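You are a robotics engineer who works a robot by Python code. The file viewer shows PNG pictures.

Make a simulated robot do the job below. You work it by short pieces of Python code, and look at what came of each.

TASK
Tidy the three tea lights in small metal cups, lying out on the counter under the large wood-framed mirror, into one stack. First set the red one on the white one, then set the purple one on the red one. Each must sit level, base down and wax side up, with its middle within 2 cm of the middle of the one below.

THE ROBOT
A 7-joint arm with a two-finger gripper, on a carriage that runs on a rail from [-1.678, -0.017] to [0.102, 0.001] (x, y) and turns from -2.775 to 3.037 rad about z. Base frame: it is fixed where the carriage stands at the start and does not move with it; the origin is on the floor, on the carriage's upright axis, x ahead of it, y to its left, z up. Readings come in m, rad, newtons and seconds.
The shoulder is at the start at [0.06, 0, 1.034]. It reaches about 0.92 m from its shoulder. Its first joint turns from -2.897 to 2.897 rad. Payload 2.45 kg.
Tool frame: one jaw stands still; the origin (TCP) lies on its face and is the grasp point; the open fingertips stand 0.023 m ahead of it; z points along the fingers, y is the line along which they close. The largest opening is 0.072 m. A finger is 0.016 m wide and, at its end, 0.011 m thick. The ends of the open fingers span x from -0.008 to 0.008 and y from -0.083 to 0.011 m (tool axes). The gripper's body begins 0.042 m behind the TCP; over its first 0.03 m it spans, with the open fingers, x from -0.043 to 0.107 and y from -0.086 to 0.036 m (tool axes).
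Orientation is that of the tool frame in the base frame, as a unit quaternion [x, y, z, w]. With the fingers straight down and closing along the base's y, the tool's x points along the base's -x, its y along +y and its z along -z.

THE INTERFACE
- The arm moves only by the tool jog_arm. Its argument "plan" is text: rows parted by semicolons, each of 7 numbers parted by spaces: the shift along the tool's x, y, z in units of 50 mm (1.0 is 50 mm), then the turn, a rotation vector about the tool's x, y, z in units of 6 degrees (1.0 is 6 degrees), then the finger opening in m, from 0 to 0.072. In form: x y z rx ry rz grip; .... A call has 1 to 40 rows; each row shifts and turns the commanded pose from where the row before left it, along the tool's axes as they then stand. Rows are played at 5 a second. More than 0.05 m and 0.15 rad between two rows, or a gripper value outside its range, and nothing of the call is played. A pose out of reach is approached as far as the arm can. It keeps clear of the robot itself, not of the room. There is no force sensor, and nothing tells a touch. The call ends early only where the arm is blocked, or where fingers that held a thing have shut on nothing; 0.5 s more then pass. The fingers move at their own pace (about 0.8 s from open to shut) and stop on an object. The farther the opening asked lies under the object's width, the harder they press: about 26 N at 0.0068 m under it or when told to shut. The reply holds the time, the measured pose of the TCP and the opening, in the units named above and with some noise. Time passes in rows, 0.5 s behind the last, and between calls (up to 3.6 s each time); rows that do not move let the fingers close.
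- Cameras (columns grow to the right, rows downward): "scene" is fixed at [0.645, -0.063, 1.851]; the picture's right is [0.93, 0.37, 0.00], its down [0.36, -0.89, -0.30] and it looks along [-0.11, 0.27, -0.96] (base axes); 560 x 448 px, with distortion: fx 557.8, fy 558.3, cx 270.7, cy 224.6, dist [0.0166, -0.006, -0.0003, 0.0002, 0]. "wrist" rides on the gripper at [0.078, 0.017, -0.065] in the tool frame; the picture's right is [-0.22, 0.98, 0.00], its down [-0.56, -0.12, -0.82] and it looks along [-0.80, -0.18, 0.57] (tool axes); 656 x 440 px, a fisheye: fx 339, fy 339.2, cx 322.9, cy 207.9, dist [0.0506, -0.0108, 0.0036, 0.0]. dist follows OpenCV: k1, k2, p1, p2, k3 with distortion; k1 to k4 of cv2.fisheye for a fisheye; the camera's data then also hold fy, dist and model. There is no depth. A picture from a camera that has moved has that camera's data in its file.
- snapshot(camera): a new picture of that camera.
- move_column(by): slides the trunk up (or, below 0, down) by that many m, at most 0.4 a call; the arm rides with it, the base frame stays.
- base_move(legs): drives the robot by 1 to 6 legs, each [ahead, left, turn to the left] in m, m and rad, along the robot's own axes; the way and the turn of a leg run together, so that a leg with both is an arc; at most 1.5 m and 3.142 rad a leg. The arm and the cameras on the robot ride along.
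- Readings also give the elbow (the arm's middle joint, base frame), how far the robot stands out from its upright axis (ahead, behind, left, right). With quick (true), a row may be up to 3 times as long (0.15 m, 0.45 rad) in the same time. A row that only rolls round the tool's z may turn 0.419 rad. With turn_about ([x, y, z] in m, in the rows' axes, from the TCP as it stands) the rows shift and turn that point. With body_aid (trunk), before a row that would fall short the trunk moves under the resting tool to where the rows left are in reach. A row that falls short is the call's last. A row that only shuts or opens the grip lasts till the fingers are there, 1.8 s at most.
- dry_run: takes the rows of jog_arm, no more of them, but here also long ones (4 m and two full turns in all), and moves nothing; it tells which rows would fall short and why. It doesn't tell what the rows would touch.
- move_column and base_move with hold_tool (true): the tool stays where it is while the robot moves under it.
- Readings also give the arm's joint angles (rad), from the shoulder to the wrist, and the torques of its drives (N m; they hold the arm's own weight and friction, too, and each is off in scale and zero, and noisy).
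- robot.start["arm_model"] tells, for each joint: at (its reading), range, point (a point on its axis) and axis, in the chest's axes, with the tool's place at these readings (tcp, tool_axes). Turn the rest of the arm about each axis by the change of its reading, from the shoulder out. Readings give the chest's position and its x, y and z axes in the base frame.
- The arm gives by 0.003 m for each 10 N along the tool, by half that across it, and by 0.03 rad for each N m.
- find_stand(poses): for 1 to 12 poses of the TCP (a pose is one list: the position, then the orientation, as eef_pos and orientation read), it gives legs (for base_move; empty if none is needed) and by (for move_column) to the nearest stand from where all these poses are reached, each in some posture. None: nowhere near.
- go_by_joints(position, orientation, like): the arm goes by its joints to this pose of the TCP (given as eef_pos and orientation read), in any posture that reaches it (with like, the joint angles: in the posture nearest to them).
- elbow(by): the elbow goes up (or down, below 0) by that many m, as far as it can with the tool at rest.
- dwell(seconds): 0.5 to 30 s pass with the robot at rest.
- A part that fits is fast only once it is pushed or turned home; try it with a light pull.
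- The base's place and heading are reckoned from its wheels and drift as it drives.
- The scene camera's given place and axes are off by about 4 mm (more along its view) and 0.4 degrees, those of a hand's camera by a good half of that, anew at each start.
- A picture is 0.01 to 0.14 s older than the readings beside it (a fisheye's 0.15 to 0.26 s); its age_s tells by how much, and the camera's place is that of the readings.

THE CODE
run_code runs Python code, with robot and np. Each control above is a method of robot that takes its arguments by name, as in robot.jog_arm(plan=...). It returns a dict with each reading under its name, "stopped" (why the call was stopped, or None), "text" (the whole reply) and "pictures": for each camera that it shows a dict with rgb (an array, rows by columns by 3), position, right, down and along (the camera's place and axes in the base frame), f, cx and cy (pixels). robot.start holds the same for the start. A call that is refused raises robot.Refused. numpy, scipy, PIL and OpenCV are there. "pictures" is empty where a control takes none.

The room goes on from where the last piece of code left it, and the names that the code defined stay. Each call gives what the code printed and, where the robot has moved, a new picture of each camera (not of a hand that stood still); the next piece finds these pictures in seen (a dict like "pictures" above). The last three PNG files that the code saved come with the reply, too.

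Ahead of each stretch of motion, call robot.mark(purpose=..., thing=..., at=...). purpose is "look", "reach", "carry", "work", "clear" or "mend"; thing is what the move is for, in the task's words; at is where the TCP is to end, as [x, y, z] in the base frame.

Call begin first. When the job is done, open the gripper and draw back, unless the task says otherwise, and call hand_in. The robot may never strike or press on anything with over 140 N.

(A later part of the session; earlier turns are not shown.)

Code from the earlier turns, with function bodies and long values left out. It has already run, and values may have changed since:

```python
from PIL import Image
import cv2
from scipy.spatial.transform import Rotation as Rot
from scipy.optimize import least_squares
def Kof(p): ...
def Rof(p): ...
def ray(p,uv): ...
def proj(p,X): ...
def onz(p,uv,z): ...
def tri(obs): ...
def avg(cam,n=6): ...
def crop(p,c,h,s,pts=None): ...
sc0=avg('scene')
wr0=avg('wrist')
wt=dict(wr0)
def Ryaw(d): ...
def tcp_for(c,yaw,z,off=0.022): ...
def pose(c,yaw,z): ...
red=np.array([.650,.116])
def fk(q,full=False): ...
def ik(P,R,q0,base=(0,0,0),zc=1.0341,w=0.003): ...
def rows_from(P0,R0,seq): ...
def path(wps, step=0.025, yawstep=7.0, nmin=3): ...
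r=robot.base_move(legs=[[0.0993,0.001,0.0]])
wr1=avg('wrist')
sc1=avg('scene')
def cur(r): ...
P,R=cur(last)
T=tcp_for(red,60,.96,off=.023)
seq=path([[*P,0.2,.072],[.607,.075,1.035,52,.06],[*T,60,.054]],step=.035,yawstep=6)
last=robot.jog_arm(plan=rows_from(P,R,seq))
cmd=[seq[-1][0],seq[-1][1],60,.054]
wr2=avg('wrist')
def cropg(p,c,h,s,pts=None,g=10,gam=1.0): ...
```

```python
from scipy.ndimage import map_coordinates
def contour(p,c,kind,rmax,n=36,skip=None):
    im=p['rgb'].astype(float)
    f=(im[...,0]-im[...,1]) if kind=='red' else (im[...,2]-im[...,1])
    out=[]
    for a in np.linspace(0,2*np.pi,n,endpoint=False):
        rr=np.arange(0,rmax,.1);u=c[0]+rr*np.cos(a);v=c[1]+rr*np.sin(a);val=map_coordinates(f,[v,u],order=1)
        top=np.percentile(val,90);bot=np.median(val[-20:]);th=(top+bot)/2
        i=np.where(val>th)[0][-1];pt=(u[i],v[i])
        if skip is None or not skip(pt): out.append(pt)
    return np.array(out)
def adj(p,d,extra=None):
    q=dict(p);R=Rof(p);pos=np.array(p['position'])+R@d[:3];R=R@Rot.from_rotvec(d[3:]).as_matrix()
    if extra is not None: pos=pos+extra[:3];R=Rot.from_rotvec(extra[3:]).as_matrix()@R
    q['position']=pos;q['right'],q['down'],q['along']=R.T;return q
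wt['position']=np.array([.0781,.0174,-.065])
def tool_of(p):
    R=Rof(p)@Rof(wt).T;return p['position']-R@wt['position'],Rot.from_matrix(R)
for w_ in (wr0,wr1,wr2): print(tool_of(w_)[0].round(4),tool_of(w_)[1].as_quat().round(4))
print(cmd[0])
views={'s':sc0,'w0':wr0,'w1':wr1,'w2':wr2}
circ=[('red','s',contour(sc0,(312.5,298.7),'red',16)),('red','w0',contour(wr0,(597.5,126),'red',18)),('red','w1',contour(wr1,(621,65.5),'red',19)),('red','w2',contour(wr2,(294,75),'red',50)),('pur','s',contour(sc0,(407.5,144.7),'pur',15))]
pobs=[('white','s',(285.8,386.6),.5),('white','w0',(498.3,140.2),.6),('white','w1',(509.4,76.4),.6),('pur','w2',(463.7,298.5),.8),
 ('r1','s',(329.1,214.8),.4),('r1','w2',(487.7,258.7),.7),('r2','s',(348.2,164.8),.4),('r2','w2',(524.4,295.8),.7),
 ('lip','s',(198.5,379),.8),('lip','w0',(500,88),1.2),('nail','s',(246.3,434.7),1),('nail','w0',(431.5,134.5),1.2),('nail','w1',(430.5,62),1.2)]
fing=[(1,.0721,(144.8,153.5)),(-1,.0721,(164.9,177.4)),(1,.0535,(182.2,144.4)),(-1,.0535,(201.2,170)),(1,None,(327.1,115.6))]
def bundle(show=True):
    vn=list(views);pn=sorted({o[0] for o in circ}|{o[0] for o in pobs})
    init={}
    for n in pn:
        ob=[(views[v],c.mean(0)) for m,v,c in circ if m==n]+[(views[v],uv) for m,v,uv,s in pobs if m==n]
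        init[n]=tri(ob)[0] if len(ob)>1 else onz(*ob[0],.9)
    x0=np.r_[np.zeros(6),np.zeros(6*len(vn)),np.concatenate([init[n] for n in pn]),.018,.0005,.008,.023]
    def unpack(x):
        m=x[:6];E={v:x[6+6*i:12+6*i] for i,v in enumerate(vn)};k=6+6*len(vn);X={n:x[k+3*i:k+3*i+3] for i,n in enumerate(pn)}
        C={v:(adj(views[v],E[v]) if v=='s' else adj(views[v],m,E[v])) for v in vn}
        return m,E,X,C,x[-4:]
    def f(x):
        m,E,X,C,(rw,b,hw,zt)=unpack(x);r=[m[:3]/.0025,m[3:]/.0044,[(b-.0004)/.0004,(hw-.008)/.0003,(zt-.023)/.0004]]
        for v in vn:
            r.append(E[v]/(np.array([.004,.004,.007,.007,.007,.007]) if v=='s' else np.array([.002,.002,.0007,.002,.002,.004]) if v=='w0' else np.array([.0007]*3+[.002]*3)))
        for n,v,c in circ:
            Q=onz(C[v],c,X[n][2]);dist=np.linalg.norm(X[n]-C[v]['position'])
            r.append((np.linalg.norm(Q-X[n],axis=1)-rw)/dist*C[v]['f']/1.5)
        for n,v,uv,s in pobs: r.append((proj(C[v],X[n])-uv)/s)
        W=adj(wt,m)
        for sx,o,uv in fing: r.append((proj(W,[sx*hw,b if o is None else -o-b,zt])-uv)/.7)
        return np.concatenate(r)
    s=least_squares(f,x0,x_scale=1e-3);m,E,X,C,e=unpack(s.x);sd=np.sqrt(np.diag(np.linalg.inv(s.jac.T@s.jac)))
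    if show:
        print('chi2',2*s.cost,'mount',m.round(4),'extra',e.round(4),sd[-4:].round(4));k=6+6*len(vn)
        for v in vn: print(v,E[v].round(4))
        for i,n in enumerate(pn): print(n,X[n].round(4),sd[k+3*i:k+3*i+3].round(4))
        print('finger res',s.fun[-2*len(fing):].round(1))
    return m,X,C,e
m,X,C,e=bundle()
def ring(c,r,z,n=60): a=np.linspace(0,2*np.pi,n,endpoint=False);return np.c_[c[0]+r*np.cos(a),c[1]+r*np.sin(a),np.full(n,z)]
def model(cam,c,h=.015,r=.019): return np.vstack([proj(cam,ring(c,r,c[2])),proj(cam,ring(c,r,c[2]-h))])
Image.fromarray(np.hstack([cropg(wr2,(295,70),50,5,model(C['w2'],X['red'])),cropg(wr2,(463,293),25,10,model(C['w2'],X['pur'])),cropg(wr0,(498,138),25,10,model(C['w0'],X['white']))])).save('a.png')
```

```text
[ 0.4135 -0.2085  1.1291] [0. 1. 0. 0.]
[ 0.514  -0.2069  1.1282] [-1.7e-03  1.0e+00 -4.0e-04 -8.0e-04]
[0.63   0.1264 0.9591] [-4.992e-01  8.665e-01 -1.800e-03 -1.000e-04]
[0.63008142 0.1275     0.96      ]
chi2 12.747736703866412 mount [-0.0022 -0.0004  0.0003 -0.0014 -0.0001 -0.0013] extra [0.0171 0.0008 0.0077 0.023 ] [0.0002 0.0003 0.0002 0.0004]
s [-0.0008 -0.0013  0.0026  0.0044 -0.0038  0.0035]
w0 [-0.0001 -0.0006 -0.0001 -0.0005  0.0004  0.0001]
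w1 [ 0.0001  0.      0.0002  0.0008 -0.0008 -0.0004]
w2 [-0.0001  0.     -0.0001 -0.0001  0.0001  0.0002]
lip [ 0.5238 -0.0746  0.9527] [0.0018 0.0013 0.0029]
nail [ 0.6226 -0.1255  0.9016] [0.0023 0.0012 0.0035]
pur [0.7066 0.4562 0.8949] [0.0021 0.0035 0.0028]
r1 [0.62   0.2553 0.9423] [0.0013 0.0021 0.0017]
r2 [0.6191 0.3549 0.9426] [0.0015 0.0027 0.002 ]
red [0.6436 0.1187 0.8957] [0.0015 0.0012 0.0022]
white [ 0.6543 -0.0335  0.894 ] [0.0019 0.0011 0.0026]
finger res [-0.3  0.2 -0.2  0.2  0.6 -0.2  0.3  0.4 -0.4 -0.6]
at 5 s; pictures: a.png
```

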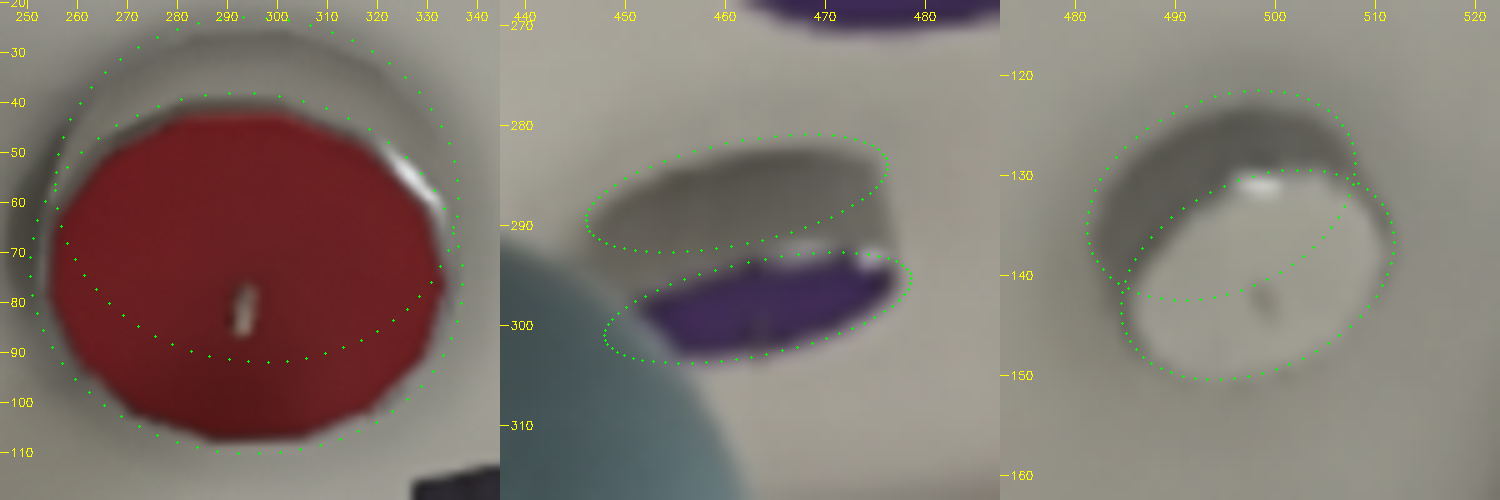

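```python
def go(wps,step=.025,yawstep=7,nmin=3,extra=()):
    global last,cmd
    seq=path([[*cmd[0],cmd[2],cmd[3]]]+wps,step,yawstep,nmin)+list(extra)
    last=robot.jog_arm(plan=rows_from(cmd[0],cmd[1],seq))
    cmd=[seq[-1][0],seq[-1][1],wps[-1][3],seq[-1][2]]
    print(len(seq),'rows; stopped',last['stopped'],'cmd',cmd[0].round(4),'meas',last['eef_pos'],last['orientation'],'open',last['opening'],'q',last['joint angles'],'tau',last['joint torques'])
red=X['red'][:2]
go([[*tcp_for(red,60,.925,off=.0215),60,.054]],step=.02)
wr3=avg('wrist');print(tool_of(wr3)[0])
views['w3']=wr3;c=proj(adj(wr3,m),X['red']);print(c)
Image.fromarray(cropg(wr3,c,80,5,model(adj(wr3,m),X['red'],.014,.0182))).save('a.png')
```

```text
4 rows; stopped None cmd [0.625  0.1294 0.925 ] meas [0.625, 0.1277, 0.9257] [-0.499, 0.867, -0.002, 0.001] open 0.0535 q [0.061, 0.644, 0.447, 1.913, -0.639, 0.785, -0.595] tau [-0.49, -26.38, 0.61, -4.48, -0.03, 0.06, 0.07]
[0.62544792 0.12891659 0.92439204]
[274.36256771 131.5145021 ]
at 6 s; pictures: scene, wrist, a.png
```

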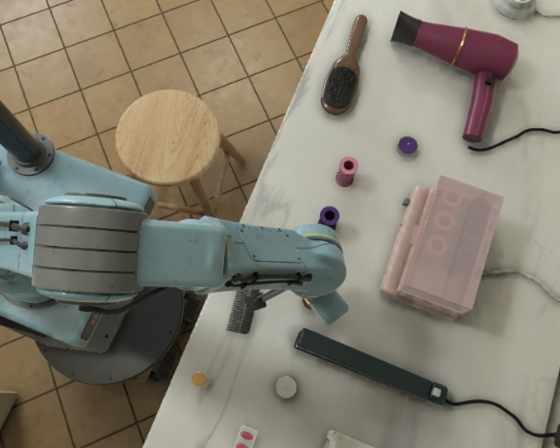

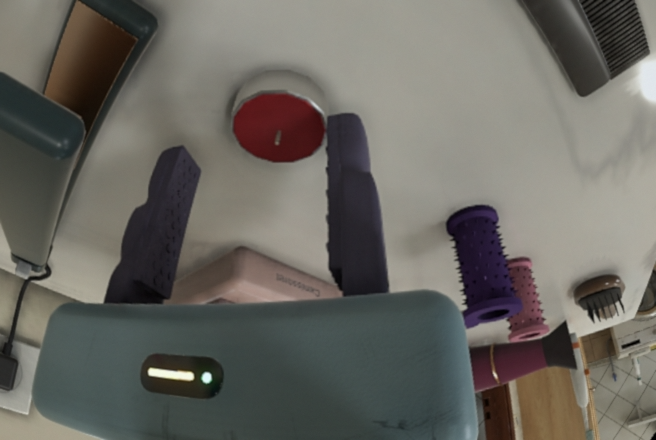

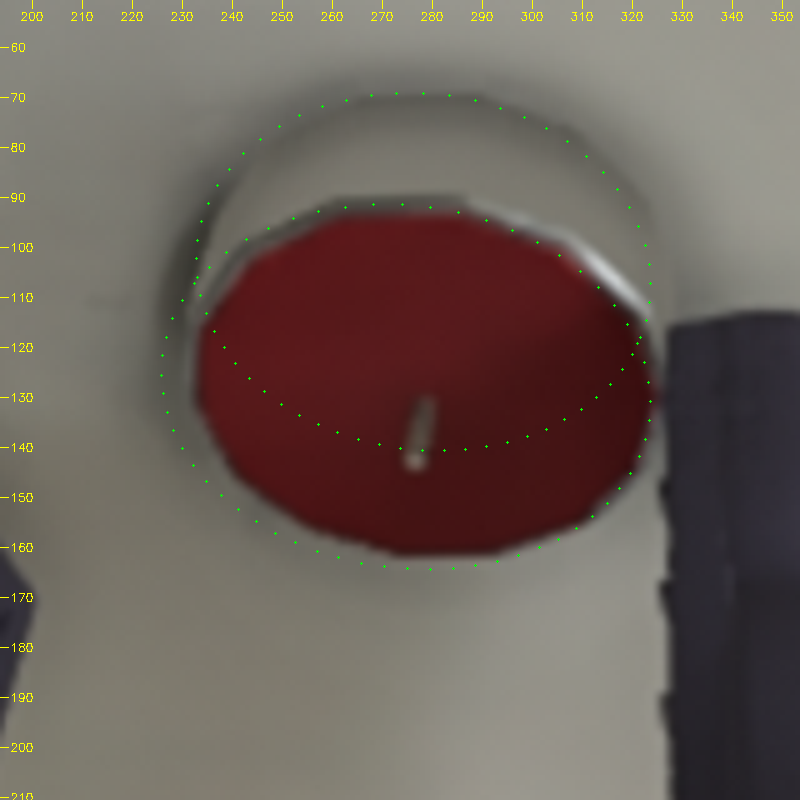

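```python
circ.append(('red','w3',contour(wr3,(279,128),'red',54,skip=lambda p:p[0]>322)))
m,X,C,e=bundle()
W=adj(wt,m)
def in_tool(cam,Xw): return W['position']+Rof(W)@Rof(cam).T@(np.array(Xw)-cam['position'])
print('red in tool',in_tool(C['w3'],X['red']))
Image.fromarray(np.hstack([cropg(wr3,(279,118),60,6,model(C['w3'],X['red'],.014,.0182)),cropg(wr3,(505,320),45,8)])).save('a.png')
```

```text
chi2 17.761104726081378 mount [-0.0022 -0.0003  0.0004 -0.0003 -0.0001 -0.0018] extra [0.0172 0.0007 0.0077 0.023 ] [0.0002 0.0003 0.0002 0.0004]
s [-0.0008 -0.0015  0.0015  0.0049 -0.0037  0.0023]
w0 [-0.0004 -0.0006 -0.0002 -0.0006  0.0005  0.0004]
w1 [ 0.0001  0.      0.0002  0.0007 -0.0006 -0.0002]
w2 [-0.0003  0.0005 -0.0003  0.0002  0.0006  0.0005]
w3 [ 0.0003 -0.0005  0.0003 -0.0003 -0.0005 -0.0004]
lip [ 0.5238 -0.0743  0.9518] [0.0017 0.0013 0.0028]
nail [ 0.6229 -0.1253  0.9003] [0.0022 0.0011 0.0033]
pur [0.7065 0.4581 0.8938] [0.002  0.0033 0.0025]
r1 [0.6198 0.2564 0.9417] [0.0012 0.0019 0.0015]
r2 [0.6188 0.3562 0.9419] [0.0014 0.0026 0.0017]
red [0.6437 0.1196 0.8944] [0.0013 0.001  0.0018]
white [ 0.6546 -0.033   0.8927] [0.0018 0.001  0.0024]
finger res [-0.3  0.1 -0.2  0.2  0.6 -0.2  0.3  0.5 -0.4 -0.5]
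red in tool [-0.00137463 -0.01973138  0.03043446]
at 6 s; pictures: a.png
```

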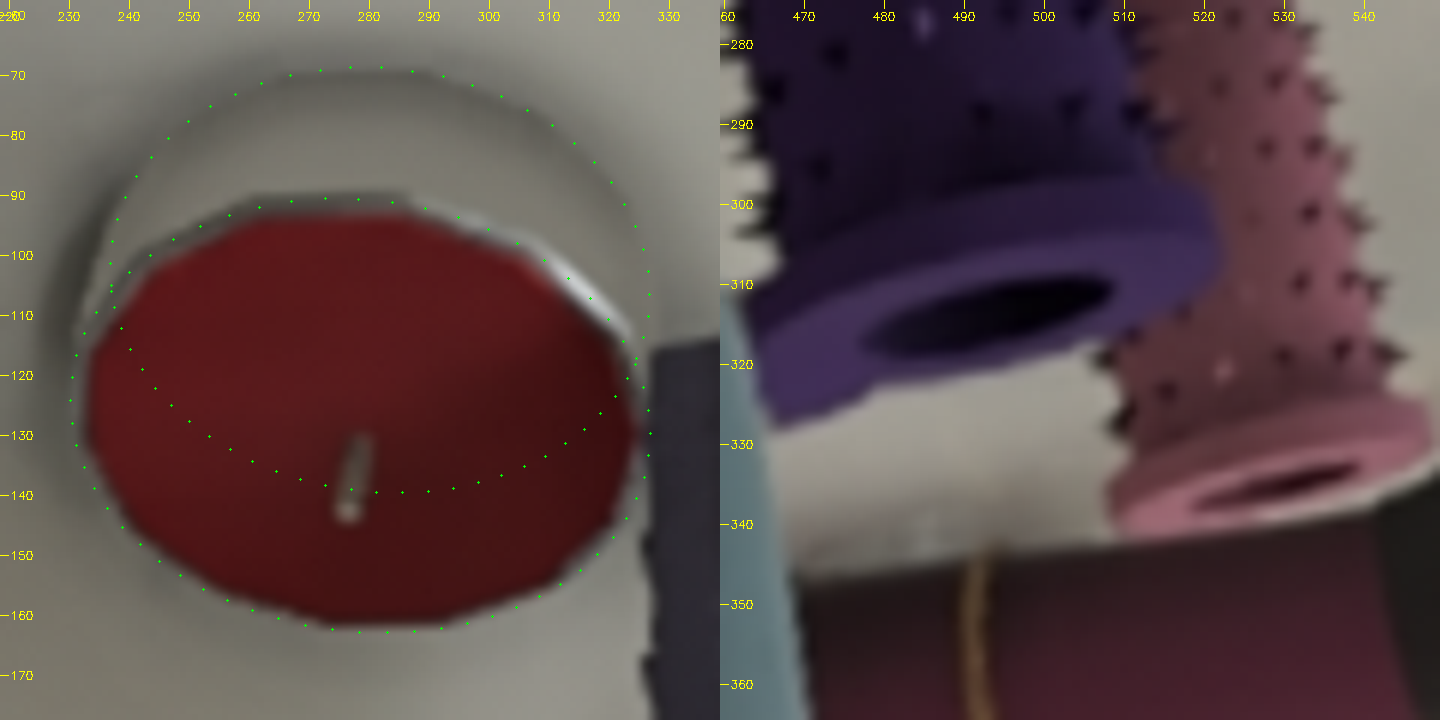

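```python
pobs+= [('r1','w3',(493.0,314.2),.7),('r2','w3',(529,335.2),.7)]
m,X,C,e=bundle();W=adj(wt,m)
print('red in tool',in_tool(C['w3'],X['red']))
```

```text
chi2 18.66618467526077 mount [-0.0022 -0.0003  0.0004 -0.0004  0.     -0.0018] extra [0.0172 0.0007 0.0077 0.023 ] [0.0002 0.0003 0.0002 0.0004]
s [-0.0008 -0.0015  0.0011  0.005  -0.0038  0.0026]
w0 [-0.0004 -0.0006 -0.0002 -0.0006  0.0005  0.0004]
w1 [ 0.0001  0.      0.0002  0.0007 -0.0006 -0.0002]
w2 [-0.0003  0.0006 -0.0005 -0.0004  0.0005  0.0007]
w3 [ 0.0003 -0.0006  0.0004  0.0003 -0.0004 -0.0007]
lip [ 0.5237 -0.0744  0.9521] [0.0017 0.0013 0.0027]
nail [ 0.6228 -0.1253  0.9006] [0.0022 0.0011 0.0033]
pur [0.7065 0.4584 0.8934] [0.0019 0.0033 0.0024]
r1 [0.6199 0.2566 0.9413] [0.0012 0.0019 0.0014]
r2 [0.6187 0.3567 0.9413] [0.0013 0.0025 0.0016]
red [0.6436 0.1195 0.8946] [0.0013 0.001  0.0018]
white [ 0.6545 -0.033   0.893 ] [0.0017 0.001  0.0023]
finger res [-0.3  0.1 -0.2  0.2  0.6 -0.2  0.3  0.5 -0.4 -0.5]
red in tool [-0.00131206 -0.01970796  0.03036977]
at 6 s; pictures: none, as the robot has not moved
```

```python
T=cmd[0]+cmd[1].apply([-.0013,.001,.018]);Tm=cmd[0]+cmd[1].apply([-.0008,.001,.006])
robot.mark(purpose='reach',thing='red tea light',at=[float(v) for v in T])
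go([[*Tm,60,.052],[*T,60,.048]],step=.012,extra=[(T,Ryaw(60),g) for g in (.042,.037,.0315,.0315)])
zg_red=T[2];g_red=last
wr4=avg('wrist');print(tool_of(wr4)[0])
Image.fromarray(cropg(wr4,(275,150),80,5,gam=.7)).save('a.png')
```

```text
8 rows; stopped None cmd [0.6247 0.1311 0.907 ] meas [0.6254, 0.1301, 0.9063] [-0.499, 0.867, -0.002, 0.001] open 0.036 q [0.042, 0.677, 0.426, 1.922, -0.648, 0.738, -0.559] tau [-0.34, -27.03, 0.81, -4.09, 0.02, 0.05, 0.04]
[0.62480729 0.13069974 0.90702401]
at 8 s; pictures: scene, wrist, a.png
```

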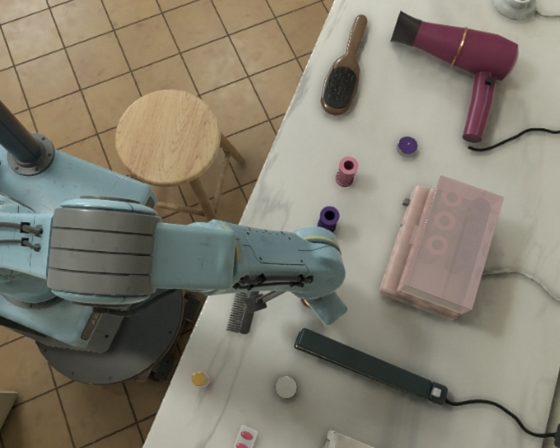

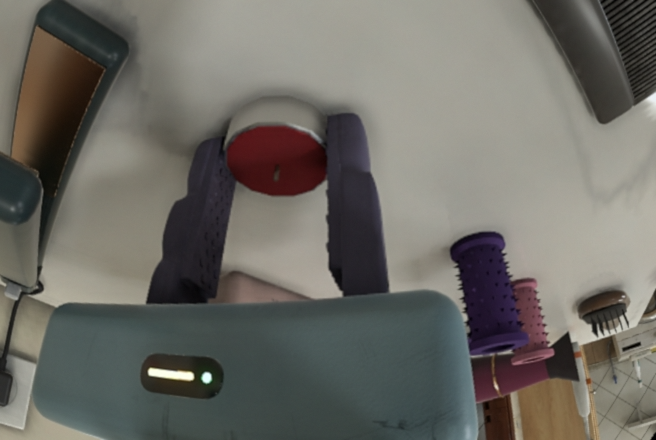

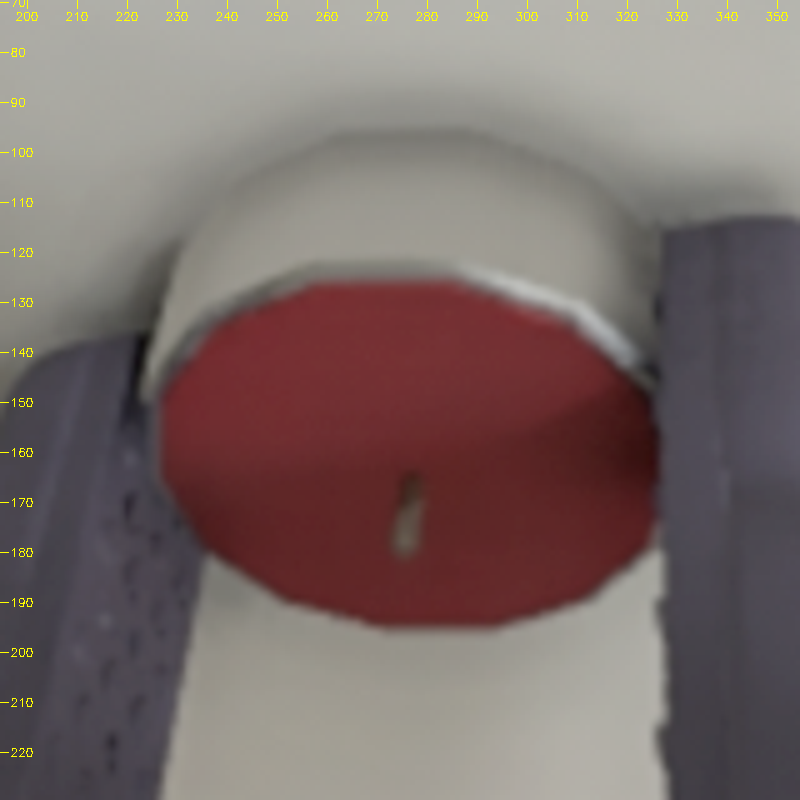

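```python
def held(p,kind,c=(277,160),r=None):
    r=r or e[0]
    ct=contour(p,c,kind,58,n=72,skip=lambda q:q[0]>322)
    s=least_squares(lambda x:np.linalg.norm(onz(W,ct,x[2])-x,axis=1)-r,[0,-.018,.012],x_scale=1e-3)
    return s.x,ct.mean(0).round(2),np.std(s.fun).round(5)
h4=held(wr4,'red');print(h4)
white=X['white'][:2]
P0=cmd[0].copy();T=tcp_for(white,60,.943,off=.018);g=.0315
robot.mark(purpose='carry',thing='red tea light',at=[float(T[0]),float(T[1]),.921])
go([[P0[0],P0[1]-.002,.965,60,g],[P0[0]+.002,P0[1]-.035,1.003,60,g],[T[0]-.002,T[1]+.03,1.003,60,g],[T[0],T[1]+.002,.972,60,g],[*T,60,g]],step=.026)
wr5=avg('wrist');print(tool_of(wr5)[0],held(wr5,'red'))
c=proj(adj(wr5,m),X['white'])
Image.fromarray(cropg(wr5,c,70,6,model(adj(wr5,m),X['white'],.014,.0182))).save('a.png')
```

```text
(array([-0.00025246, -0.01831641,  0.01189762]), array([273.91, 159.6 ]), np.float64(0.00047))
13 rows; stopped None cmd [ 0.6389 -0.024   0.943 ] meas [0.6393, -0.0239, 0.941] [-0.499, 0.867, -0.002, 0.001] open 0.036 q [0.372, 0.604, 0.431, 1.908, -0.593, 0.82, -0.97] tau [-0.6, -26.52, 0.46, -4.69, -0.02, 0.07, 0.07]
[ 0.64056775 -0.02390427  0.94277708] (array([-3.10647762e-05, -1.82005386e-02,  1.16177617e-02]), array([273.89, 159.66]), np.float64(0.00053))
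at 11 s; pictures: scene, wrist, a.png
```

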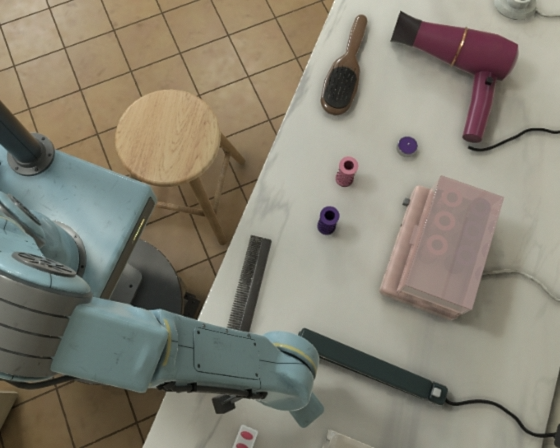

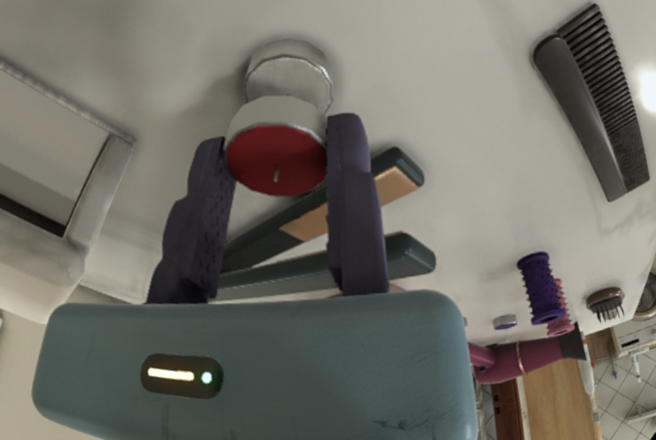

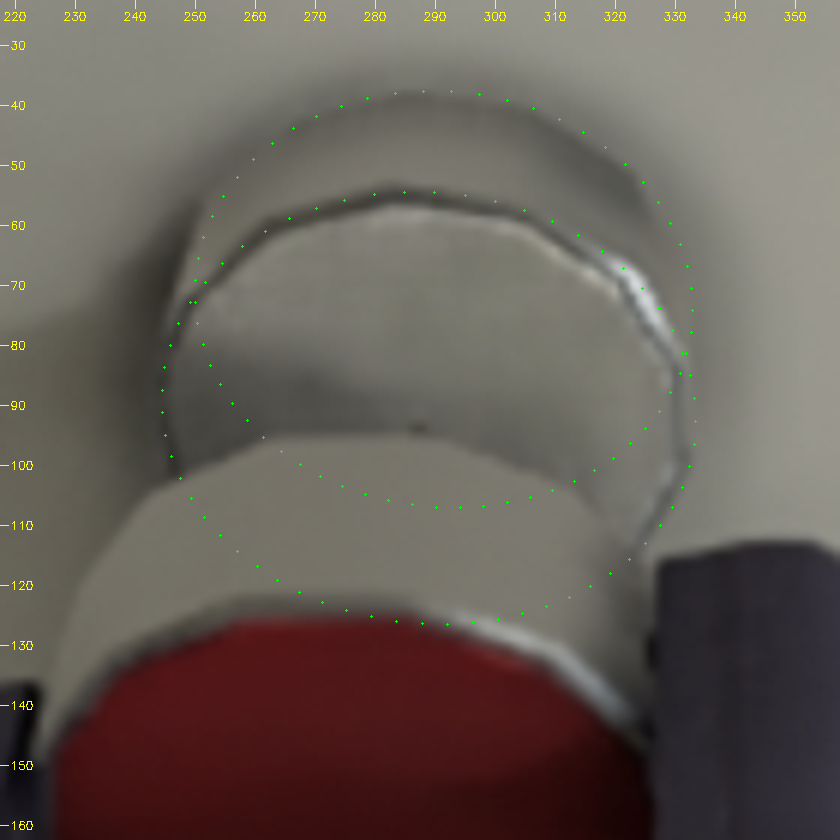

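```python
from scipy.optimize import brentq
hc=h4[0]
for uv in [(263.5,95.5),(290,95.7),(313,104),(242.5,104)]:
    print(uv,[round(brentq(lambda z:np.linalg.norm(onz(W,uv,z)[:2]-hc[:2])-r,.015,.04)-hc[2],4) for r in(.018,.0183,.0186)])
rim=np.array([(261.5,60.8),(283,54.8),(304,58),(331,85),(331.5,100),(324,112),(249,73.5),(245.3,88),(247,100)])
for z in (.046,.048,.050):
    Q=onz(W,rim,z)[:,:2];s=least_squares(lambda x:np.linalg.norm(Q-x[:2],axis=1)-x[2],[0,-.018,.018]);print(z,s.x.round(4),onz(W,(287.3,94.5),z).round(4))
print(onz(W,(276.8,166),hc[2]))
```

```text
(263.5, 95.5) [np.float64(0.0148), np.float64(0.0144), np.float64(0.014)]
(290, 95.7) [np.float64(0.0147), np.float64(0.0143), np.float64(0.0139)]
(313, 104) [np.float64(0.0155), np.float64(0.015), np.float64(0.0145)]
(242.5, 104) [np.float64(0.0159), np.float64(0.0151), np.float64(0.0144)]
0.046 [ 0.0037 -0.0154  0.0172] [ 0.0031 -0.016   0.046 ]
0.048 [ 0.0024 -0.016   0.0176] [ 0.0017 -0.0166  0.048 ]
0.05 [ 0.001  -0.0165  0.0179] [ 0.0003 -0.0172  0.05  ]
[-0.0010904  -0.01846363  0.01189762]
at 11 s; pictures: none, as the robot has not moved
```

```python
T=cmd[0]+cmd[1].apply([.0023,.002,0]);T[2]=zg_red+.0138
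robot.mark(purpose='carry',thing='red tea light',at=[float(v) for v in T])
go([[T[0],T[1],.929,60,g],[*T,60,g]],step=.008)
wr6=avg('wrist');print(tool_of(wr6)[0],held(wr6,'red'))
def tring(c,z,r=.0184): return proj(W,ring(c,r,z))
Image.fromarray(cropg(wr6,(277,130),75,6,np.vstack([tring(hc,hc[2]+k*.0143)[np.r_[0:16,45:60]] for k in (1,2)]),gam=.8)).save('a.png')
```

```text
5 rows; stopped None cmd [ 0.636  -0.025   0.9208] meas [0.636, -0.0266, 0.9208] [-0.499, 0.867, -0.002, 0.001] open 0.036 q [0.36, 0.637, 0.408, 1.934, -0.602, 0.752, -0.93] tau [-0.54, -26.2, 0.43, -4.17, 0.02, -0.07, 0.1]
[ 0.63735655 -0.02497829  0.92069106] (array([-0.00023687, -0.01837603,  0.01191312]), array([273.85, 159.58]), np.float64(0.00049))
at 13 s; pictures: scene, wrist, a.png
```

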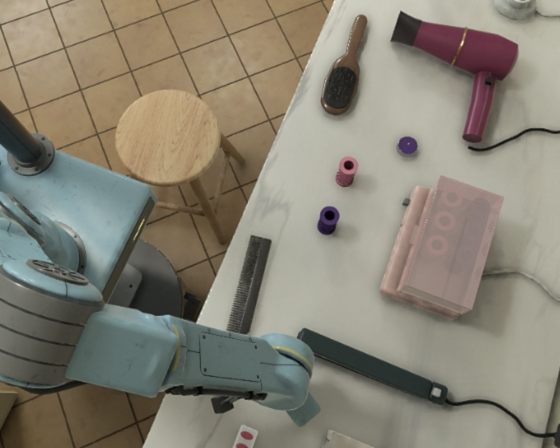

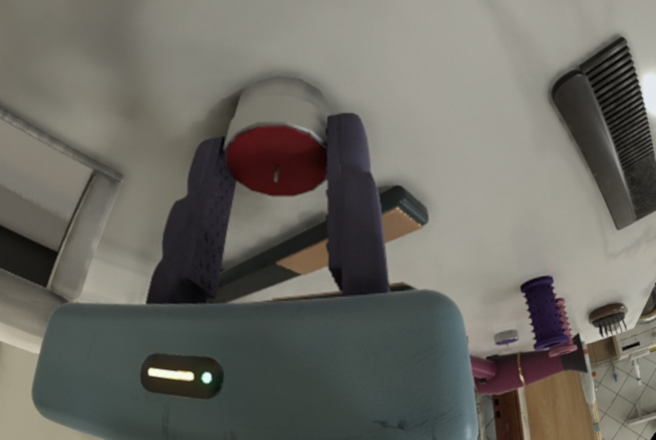

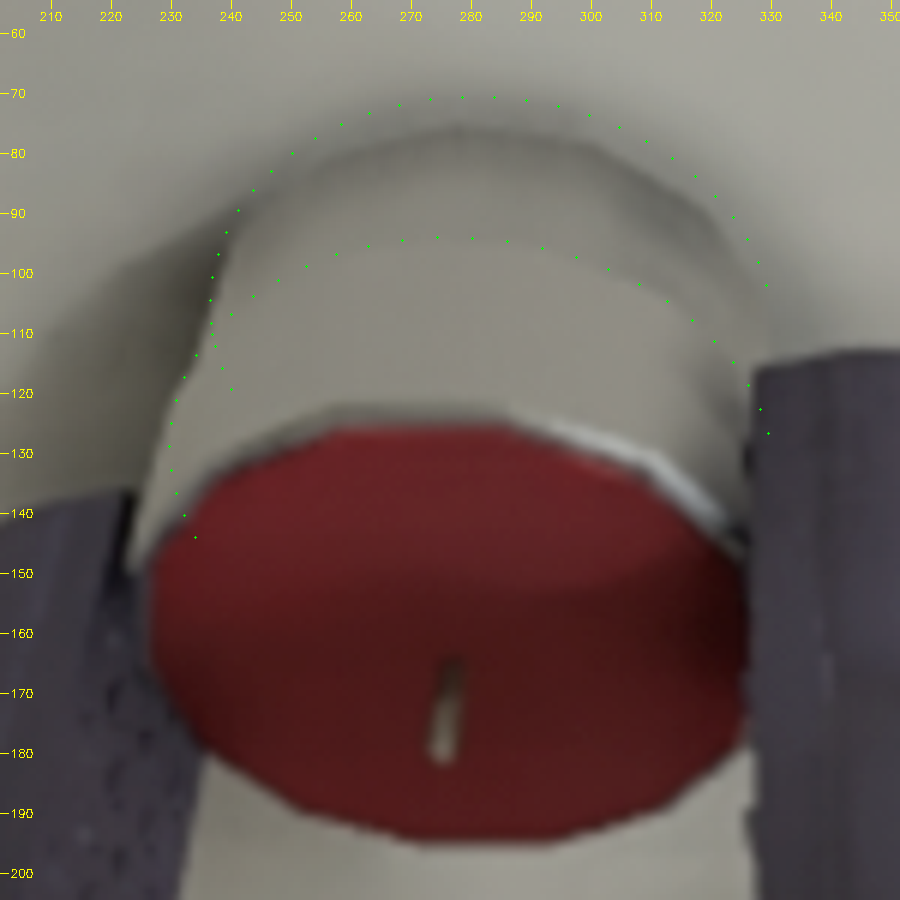

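```python
def release(ztop,thing):
    global last,cmd
    P=cmd[0].copy();R=cmd[1];y=R.apply([0,1,0]);dn=np.array([0,0,-.0005]);up=np.array([0,0,1.])
    E=P+.003*y;H=ztop-P[2]
    seq=[(P+dn,R,cmd[3]),(P+dn,R,.042),(P+dn,R,.05),(P+.002*y,R,.054),(E+.004*up,R,.054),(E+.35*H*up,R,.054),(E+.75*H*up,R,.054),(E+H*up,R,.054)]
    robot.mark(purpose='clear',thing=thing,at=[float(v) for v in seq[-1][0]])
    last=robot.jog_arm(plan=rows_from(cmd[0],cmd[1],seq));cmd=[seq[-1][0],R,cmd[2],.054]
    print(last['stopped'],cmd[0],last['eef_pos'],last['opening'])
place_red=cmd[0].copy()
release(.965,'red tea light')
wr7=avg('wrist');print(tool_of(wr7)[0])
top=X['white'].copy();top[2]=.9085
c=proj(adj(wr7,m),top)
Image.fromarray(cropg(wr7,c,70,6,model(adj(wr7,m),top,.028,.0182))).save('a.png')
```

```text
None [ 0.63342081 -0.02353942  0.965     ] [0.6335, -0.023, 0.9651] 0.0542
[ 0.63395104 -0.02287274  0.96627547]
at 15 s; pictures: scene, wrist, a.png
```

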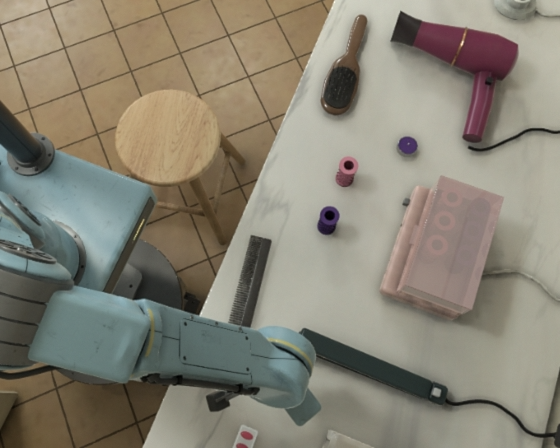

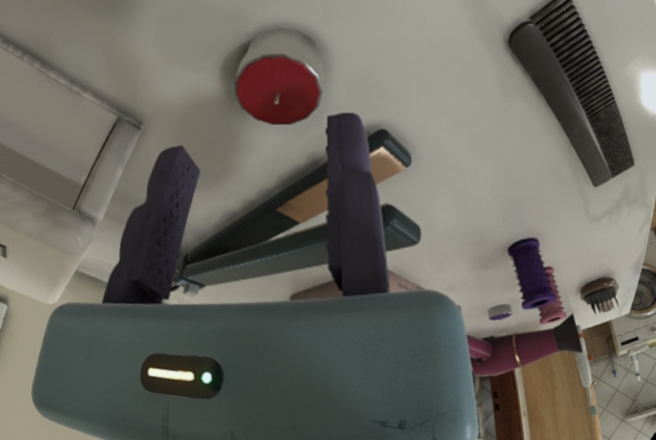

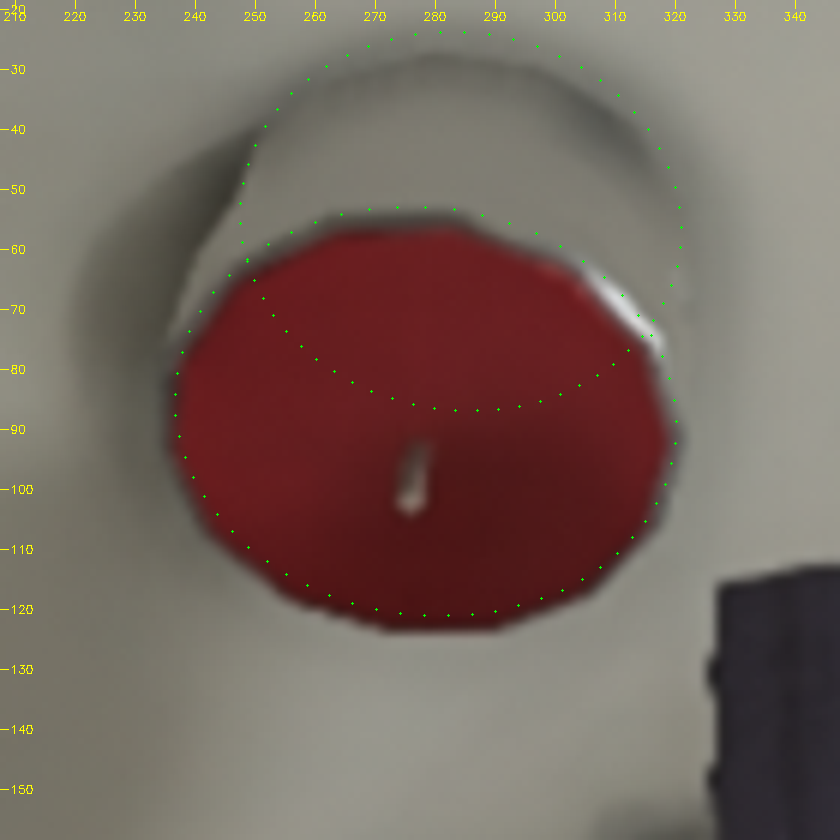

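```python
print('lid',tri([(C['s'],(405,284)),(C['w0'],(627,231))]),tri([(C['s'],(472,311)),(C['w0'],(595,255))]))
pur=X['pur'][:2];P0=cmd[0].copy();T=tcp_for(pur,90,.937,off=.022)
wps=[[P0[0]+.002,P0[1]+.025,1.003,61,.054],[.648,.2,1.012,76,.054],[.674,.41,1.003,88,.054],[T[0]-.001,T[1]-.004,.968,90,.054],[*T,90,.054]]
seq=path([[*cmd[0],cmd[2],cmd[3]]]+wps,.036)
print(robot.dry_run(plan=rows_from(cmd[0],cmd[1],seq+[(T+[.005,.005,-.03],Ryaw(90),.05)]))['text'])
for p,r_,g_ in seq: print(p.round(3))
```

```text
lid (array([0.7661, 0.1774, 0.9988]), [array([-0.8, -2.4]), array([-2.3,  0.8])]) (array([0.8777, 0.18  , 0.983 ]), [array([-0.7, -2.4]), array([-1.9,  0.6])])
every row is in reach
[ 0.634 -0.018  0.978]
[ 0.635 -0.005  0.999]
[0.637 0.019 1.005]
[0.638 0.049 1.008]
[0.64  0.084 1.01 ]
[0.643 0.121 1.011]
[0.645 0.158 1.012]
[0.648 0.194 1.012]
[0.651 0.228 1.012]
[0.654 0.263 1.011]
[0.658 0.298 1.01 ]
[0.662 0.333 1.009]
[0.667 0.366 1.007]
[0.672 0.397 1.004]
[0.678 0.428 0.996]
[0.683 0.453 0.971]
[0.684 0.458 0.95 ]
[0.685 0.458 0.937]
at 15 s; pictures: scene, wrist
```

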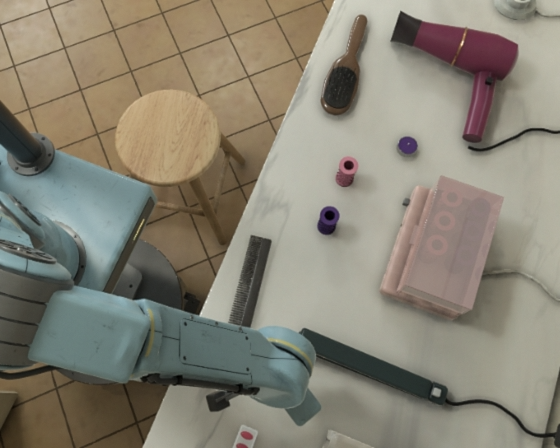

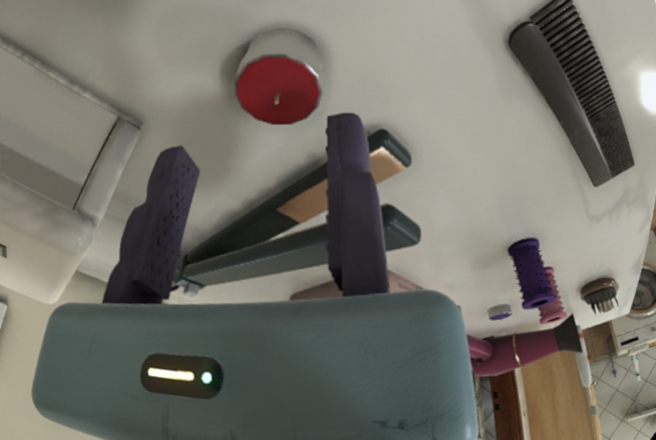

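```python
robot.mark(purpose='reach',thing='purple tea light',at=[float(T[0]),float(T[1]),.907])
go(wps,step=.036)
wr8=avg('wrist');sc8=avg('scene');print(tool_of(wr8)[0],last['elbow'],last['trunk travel left (down, up)'])
c=proj(adj(wr8,m),X['pur'])
Image.fromarray(np.hstack([cropg(wr8,c,70,5,model(adj(wr8,m),X['pur'],.014,.0182)),cropg(sc8,(286,387),35,10)])).save('a.png')
```

```text
18 rows; stopped None cmd [0.6845 0.4584 0.937 ] meas [0.6855, 0.4559, 0.9364] [-0.705, 0.709, -0.004, 0.0] open 0.0542 q [-0.552, 1.124, 0.466, 0.817, -0.888, 1.518, -1.103] tau [0.07, -38.56, 1.05, -5.49, 0.03, -0.08, 0.08]
[0.68542088 0.45797509 0.93699759] [0.4745, 0.2187, 1.1752] [-0.517, 0.073]
at 19 s; pictures: scene, wrist, a.png
```

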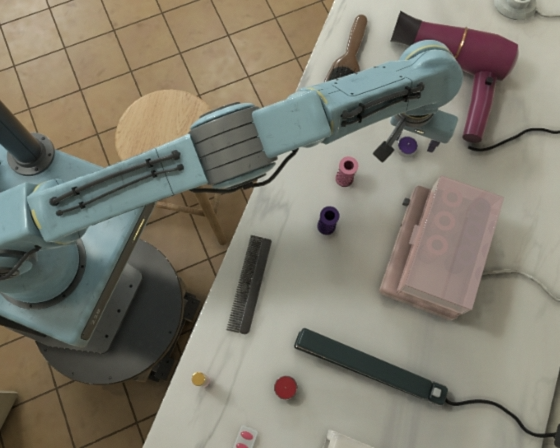

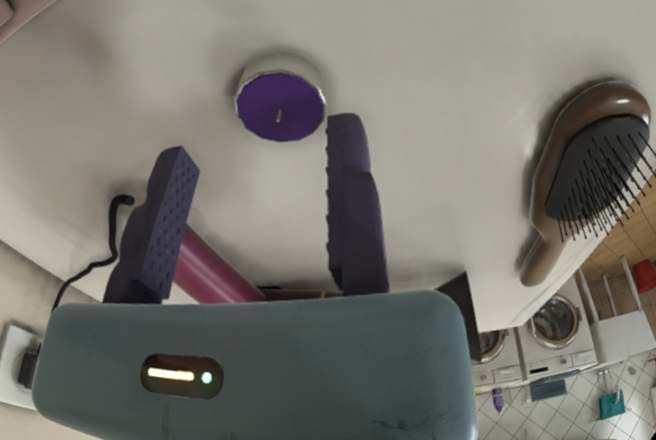

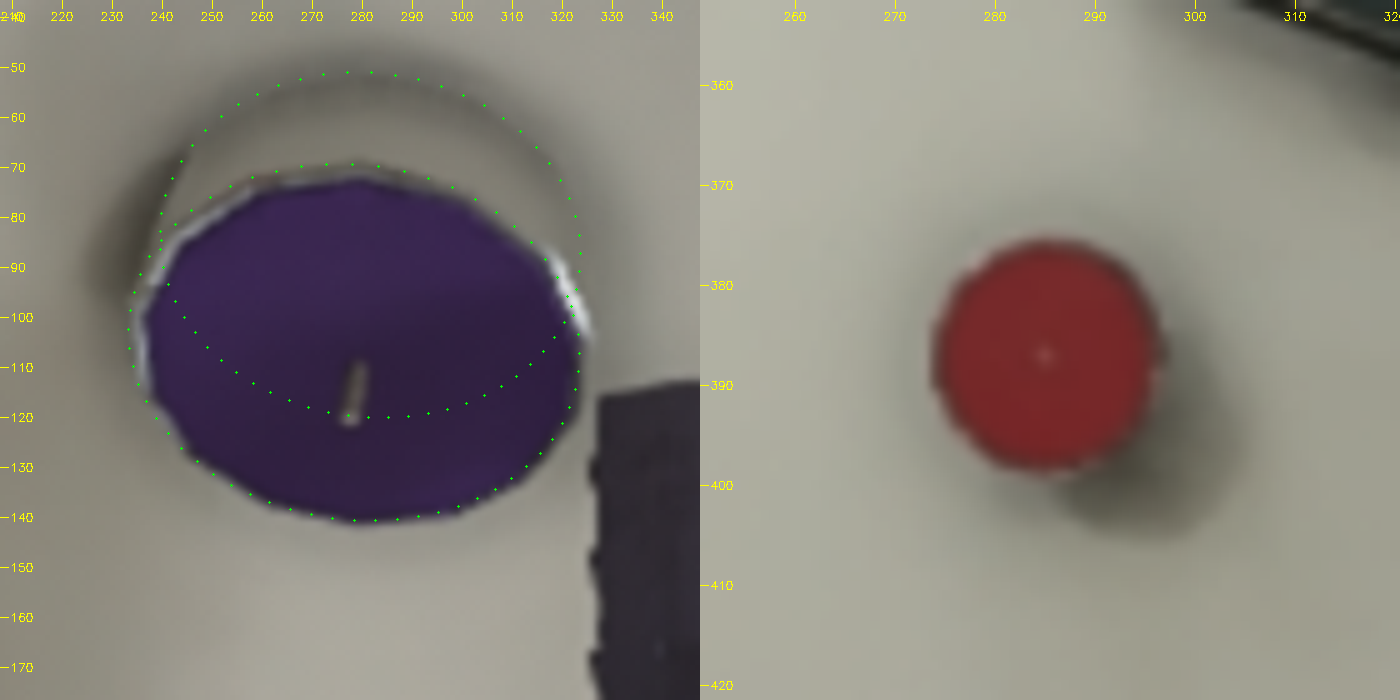

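```python
h8=held(wr8,'pur',(280,107));print(h8, held(wr3,'red',(279,128)), held(wr7,'red',(278,90)))
ct=contour(wr8,(280,107),'pur',55,skip=lambda q:q[0]>322)
for z in (.040,.042,.044):
    Q=onz(W,ct,z)[:,:2];s=least_squares(lambda x:np.linalg.norm(Q-x[:2],axis=1)-x[2],[0,-.018,.018]);print(z,s.x.round(4))
rc=contour(sc8,(285,387),'red',16).mean(0);print(rc,onz(C['s'],rc,.9085),onz(C['s'],(285.8,386.6),.8945))
```

```text
(array([ 0.06242175,  0.00909755, -0.06452658]), array([277.99, 106.97]), np.float64(0.0)) (array([ 0.06215634,  0.00984327, -0.06452658]), array([276.17, 127.41]), np.float64(0.0)) (array([ 0.06208516,  0.01006387, -0.06452658]), array([277.84,  90.05]), np.float64(0.0))
0.04 [ 0.0009 -0.0194  0.0169]
0.042 [-0.0006 -0.0201  0.0173]
0.044 [-0.0021 -0.0208  0.0176]
[285.06793212 387.095668  ] [ 0.65340808 -0.034602    0.9085    ] [ 0.65438439 -0.03302348  0.8945    ]
at 19 s; pictures: none, as the robot has not moved
```

```python
def held(p,kind,c=(277,160),r=None):
    r=r or e[0];ct=contour(p,c,kind,58,n=72,skip=lambda q:q[0]>322)
    def fit(z):
        Q=onz(W,ct,z)[:,:2];return least_squares(lambda x:np.linalg.norm(Q-x[:2],axis=1)-x[2],[*Q.mean(0),.017]).x
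    z=brentq(lambda z:fit(z)[2]-r,-.02,.2);return np.r_[fit(z)[:2],z].round(4),ct.mean(0).round(2)
T=cmd[0]+cmd[1].apply([-.0005,.001,.030]);Tm=cmd[0]+cmd[1].apply([-.0004,.001,.014])
robot.mark(purpose='reach',thing='purple tea light',at=[float(v) for v in T])
go([[*Tm,90,.052],[*T,90,.048]],step=.013,extra=[(T,Ryaw(90),g_) for g_ in (.042,.037,.0315,.0315)])
zg_pur=T[2]
wr9=avg('wrist');h9=held(wr9,'pur');print(tool_of(wr9)[0],h9,held(wr4,'red'))
Image.fromarray(cropg(wr9,(275,150),80,5,gam=.7)).save('a.png')
```

```text
9 rows; stopped None cmd [0.6835 0.4589 0.907 ] meas [0.6836, 0.4589, 0.9064] [0.708, -0.707, 0.0, -0.003] open 0.0363 q [-0.534, 1.157, 0.504, 0.853, -0.906, 1.447, -1.054] tau [-0.23, -38.92, 1.24, -5.42, -0.03, -0.03, 0.08]
[0.68341015 0.45872008 0.9067742 ] (array([ 0.0003, -0.0186,  0.0108]), array([273.86, 160.51])) (array([-0.0003, -0.0183,  0.012 ]), array([273.91, 159.6 ]))
at 22 s; pictures: scene, wrist, a.png
```

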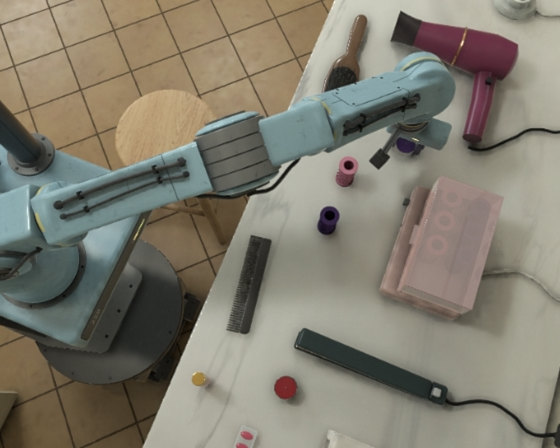

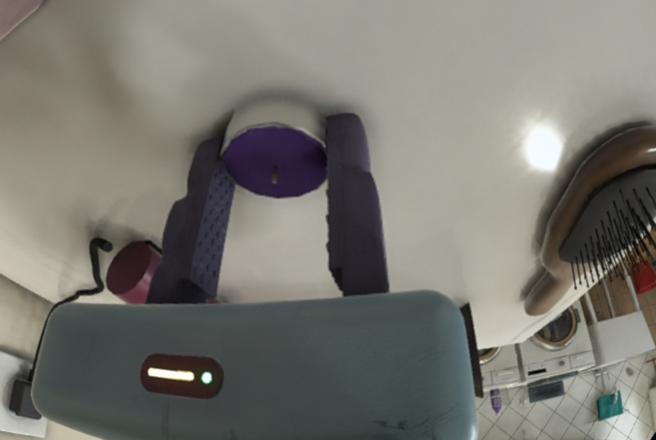

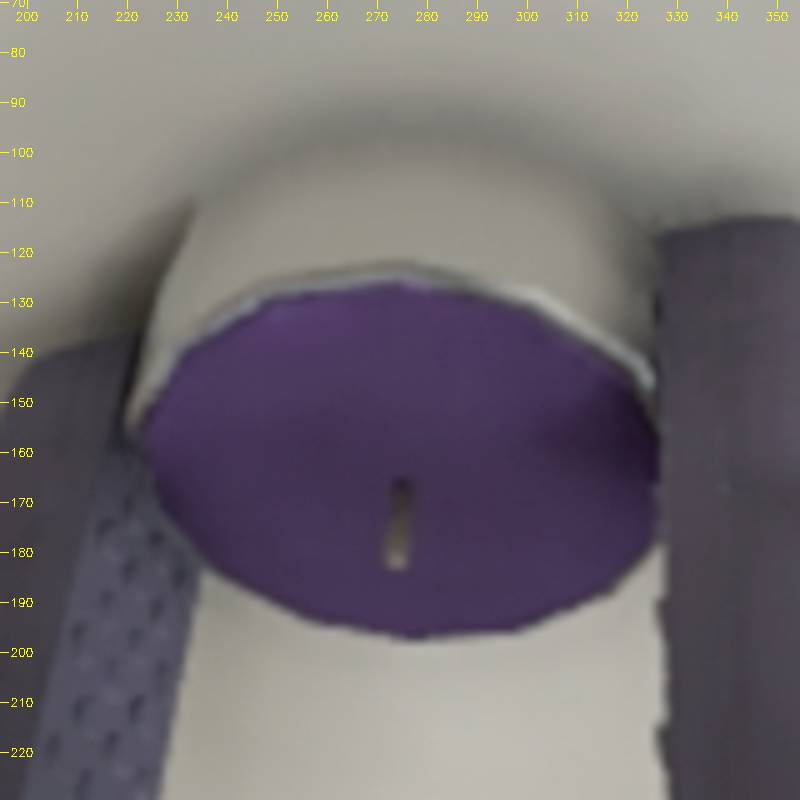

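```python
P0=cmd[0].copy();T=place_red+[.0003,.0007,0];T[2]=.958;g=.0315
robot.mark(purpose='carry',thing='purple tea light',at=[float(T[0]),float(T[1]),.935])
go([[P0[0]-.001,P0[1]-.003,.962,90,g],[.674,.412,1.003,88,g],[.652,.2,1.012,75,g],[T[0]+.002,T[1]+.03,1.005,62,g],[T[0],T[1]+.002,.98,60,g],[*T,60,g]],step=.032)
wr10=avg('wrist');print(tool_of(wr10)[0],held(wr10,'pur'))
ct=contour(wr10,(284,80),'red',50,n=72,skip=None) if False else None
im=wr10['rgb'].astype(float);f_=im[...,0]-im[...,1];pts=[]
for a in np.radians(np.arange(175,366,5)):
    rr=np.arange(0,56,.1);u=284+rr*np.cos(a);v=88+rr*np.sin(a);val=map_coordinates(f_,[v,u],order=1);i=np.where(val>(np.percentile(val,90)+np.median(val[-20:]))/2)[0][-1];pts.append((u[i],v[i]))
for z in (.047,.049,.051):
    Q=onz(W,pts,z)[:,:2];print(z,least_squares(lambda x:np.linalg.norm(Q-x[:2],axis=1)-x[2],[0,-.018,.018]).x.round(4),least_squares(lambda x:np.linalg.norm(Q-x[:2],axis=1)-.0172,[0,-.018]).x.round(4))
Image.fromarray(cropg(wr10,(282,110),90,5,pts)).save('a.png')
```

```text
21 rows; stopped stopped in row 6: the held thing left the tool; the commanded pose is now the measured one cmd [ 0.6363 -0.0243  0.958 ] meas [0.67, 0.3895, 1.0027] [-0.687, 0.726, -0.002, 0.001] open 0.0312 q [-0.403, 0.887, 0.511, 1.133, -0.838, 1.442, -1.03] tau [-0.03, -35.12, 1.3, -5.7, -0.01, 0.1, 0.02]
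[0.67021463 0.38944899 1.0048902 ] (array([ 0.0226, -0.0048, -0.0135]), array([265.03, 161.3 ]))
0.047 [ 0.0058 -0.0166  0.0191] [ 0.0081 -0.0158]
0.049 [ 0.0045 -0.0172  0.0194] [ 0.0072 -0.0163]
0.051 [ 0.0032 -0.0177  0.0198] [ 0.0063 -0.0167]
at 23 s; pictures: scene, wrist, a.png
```

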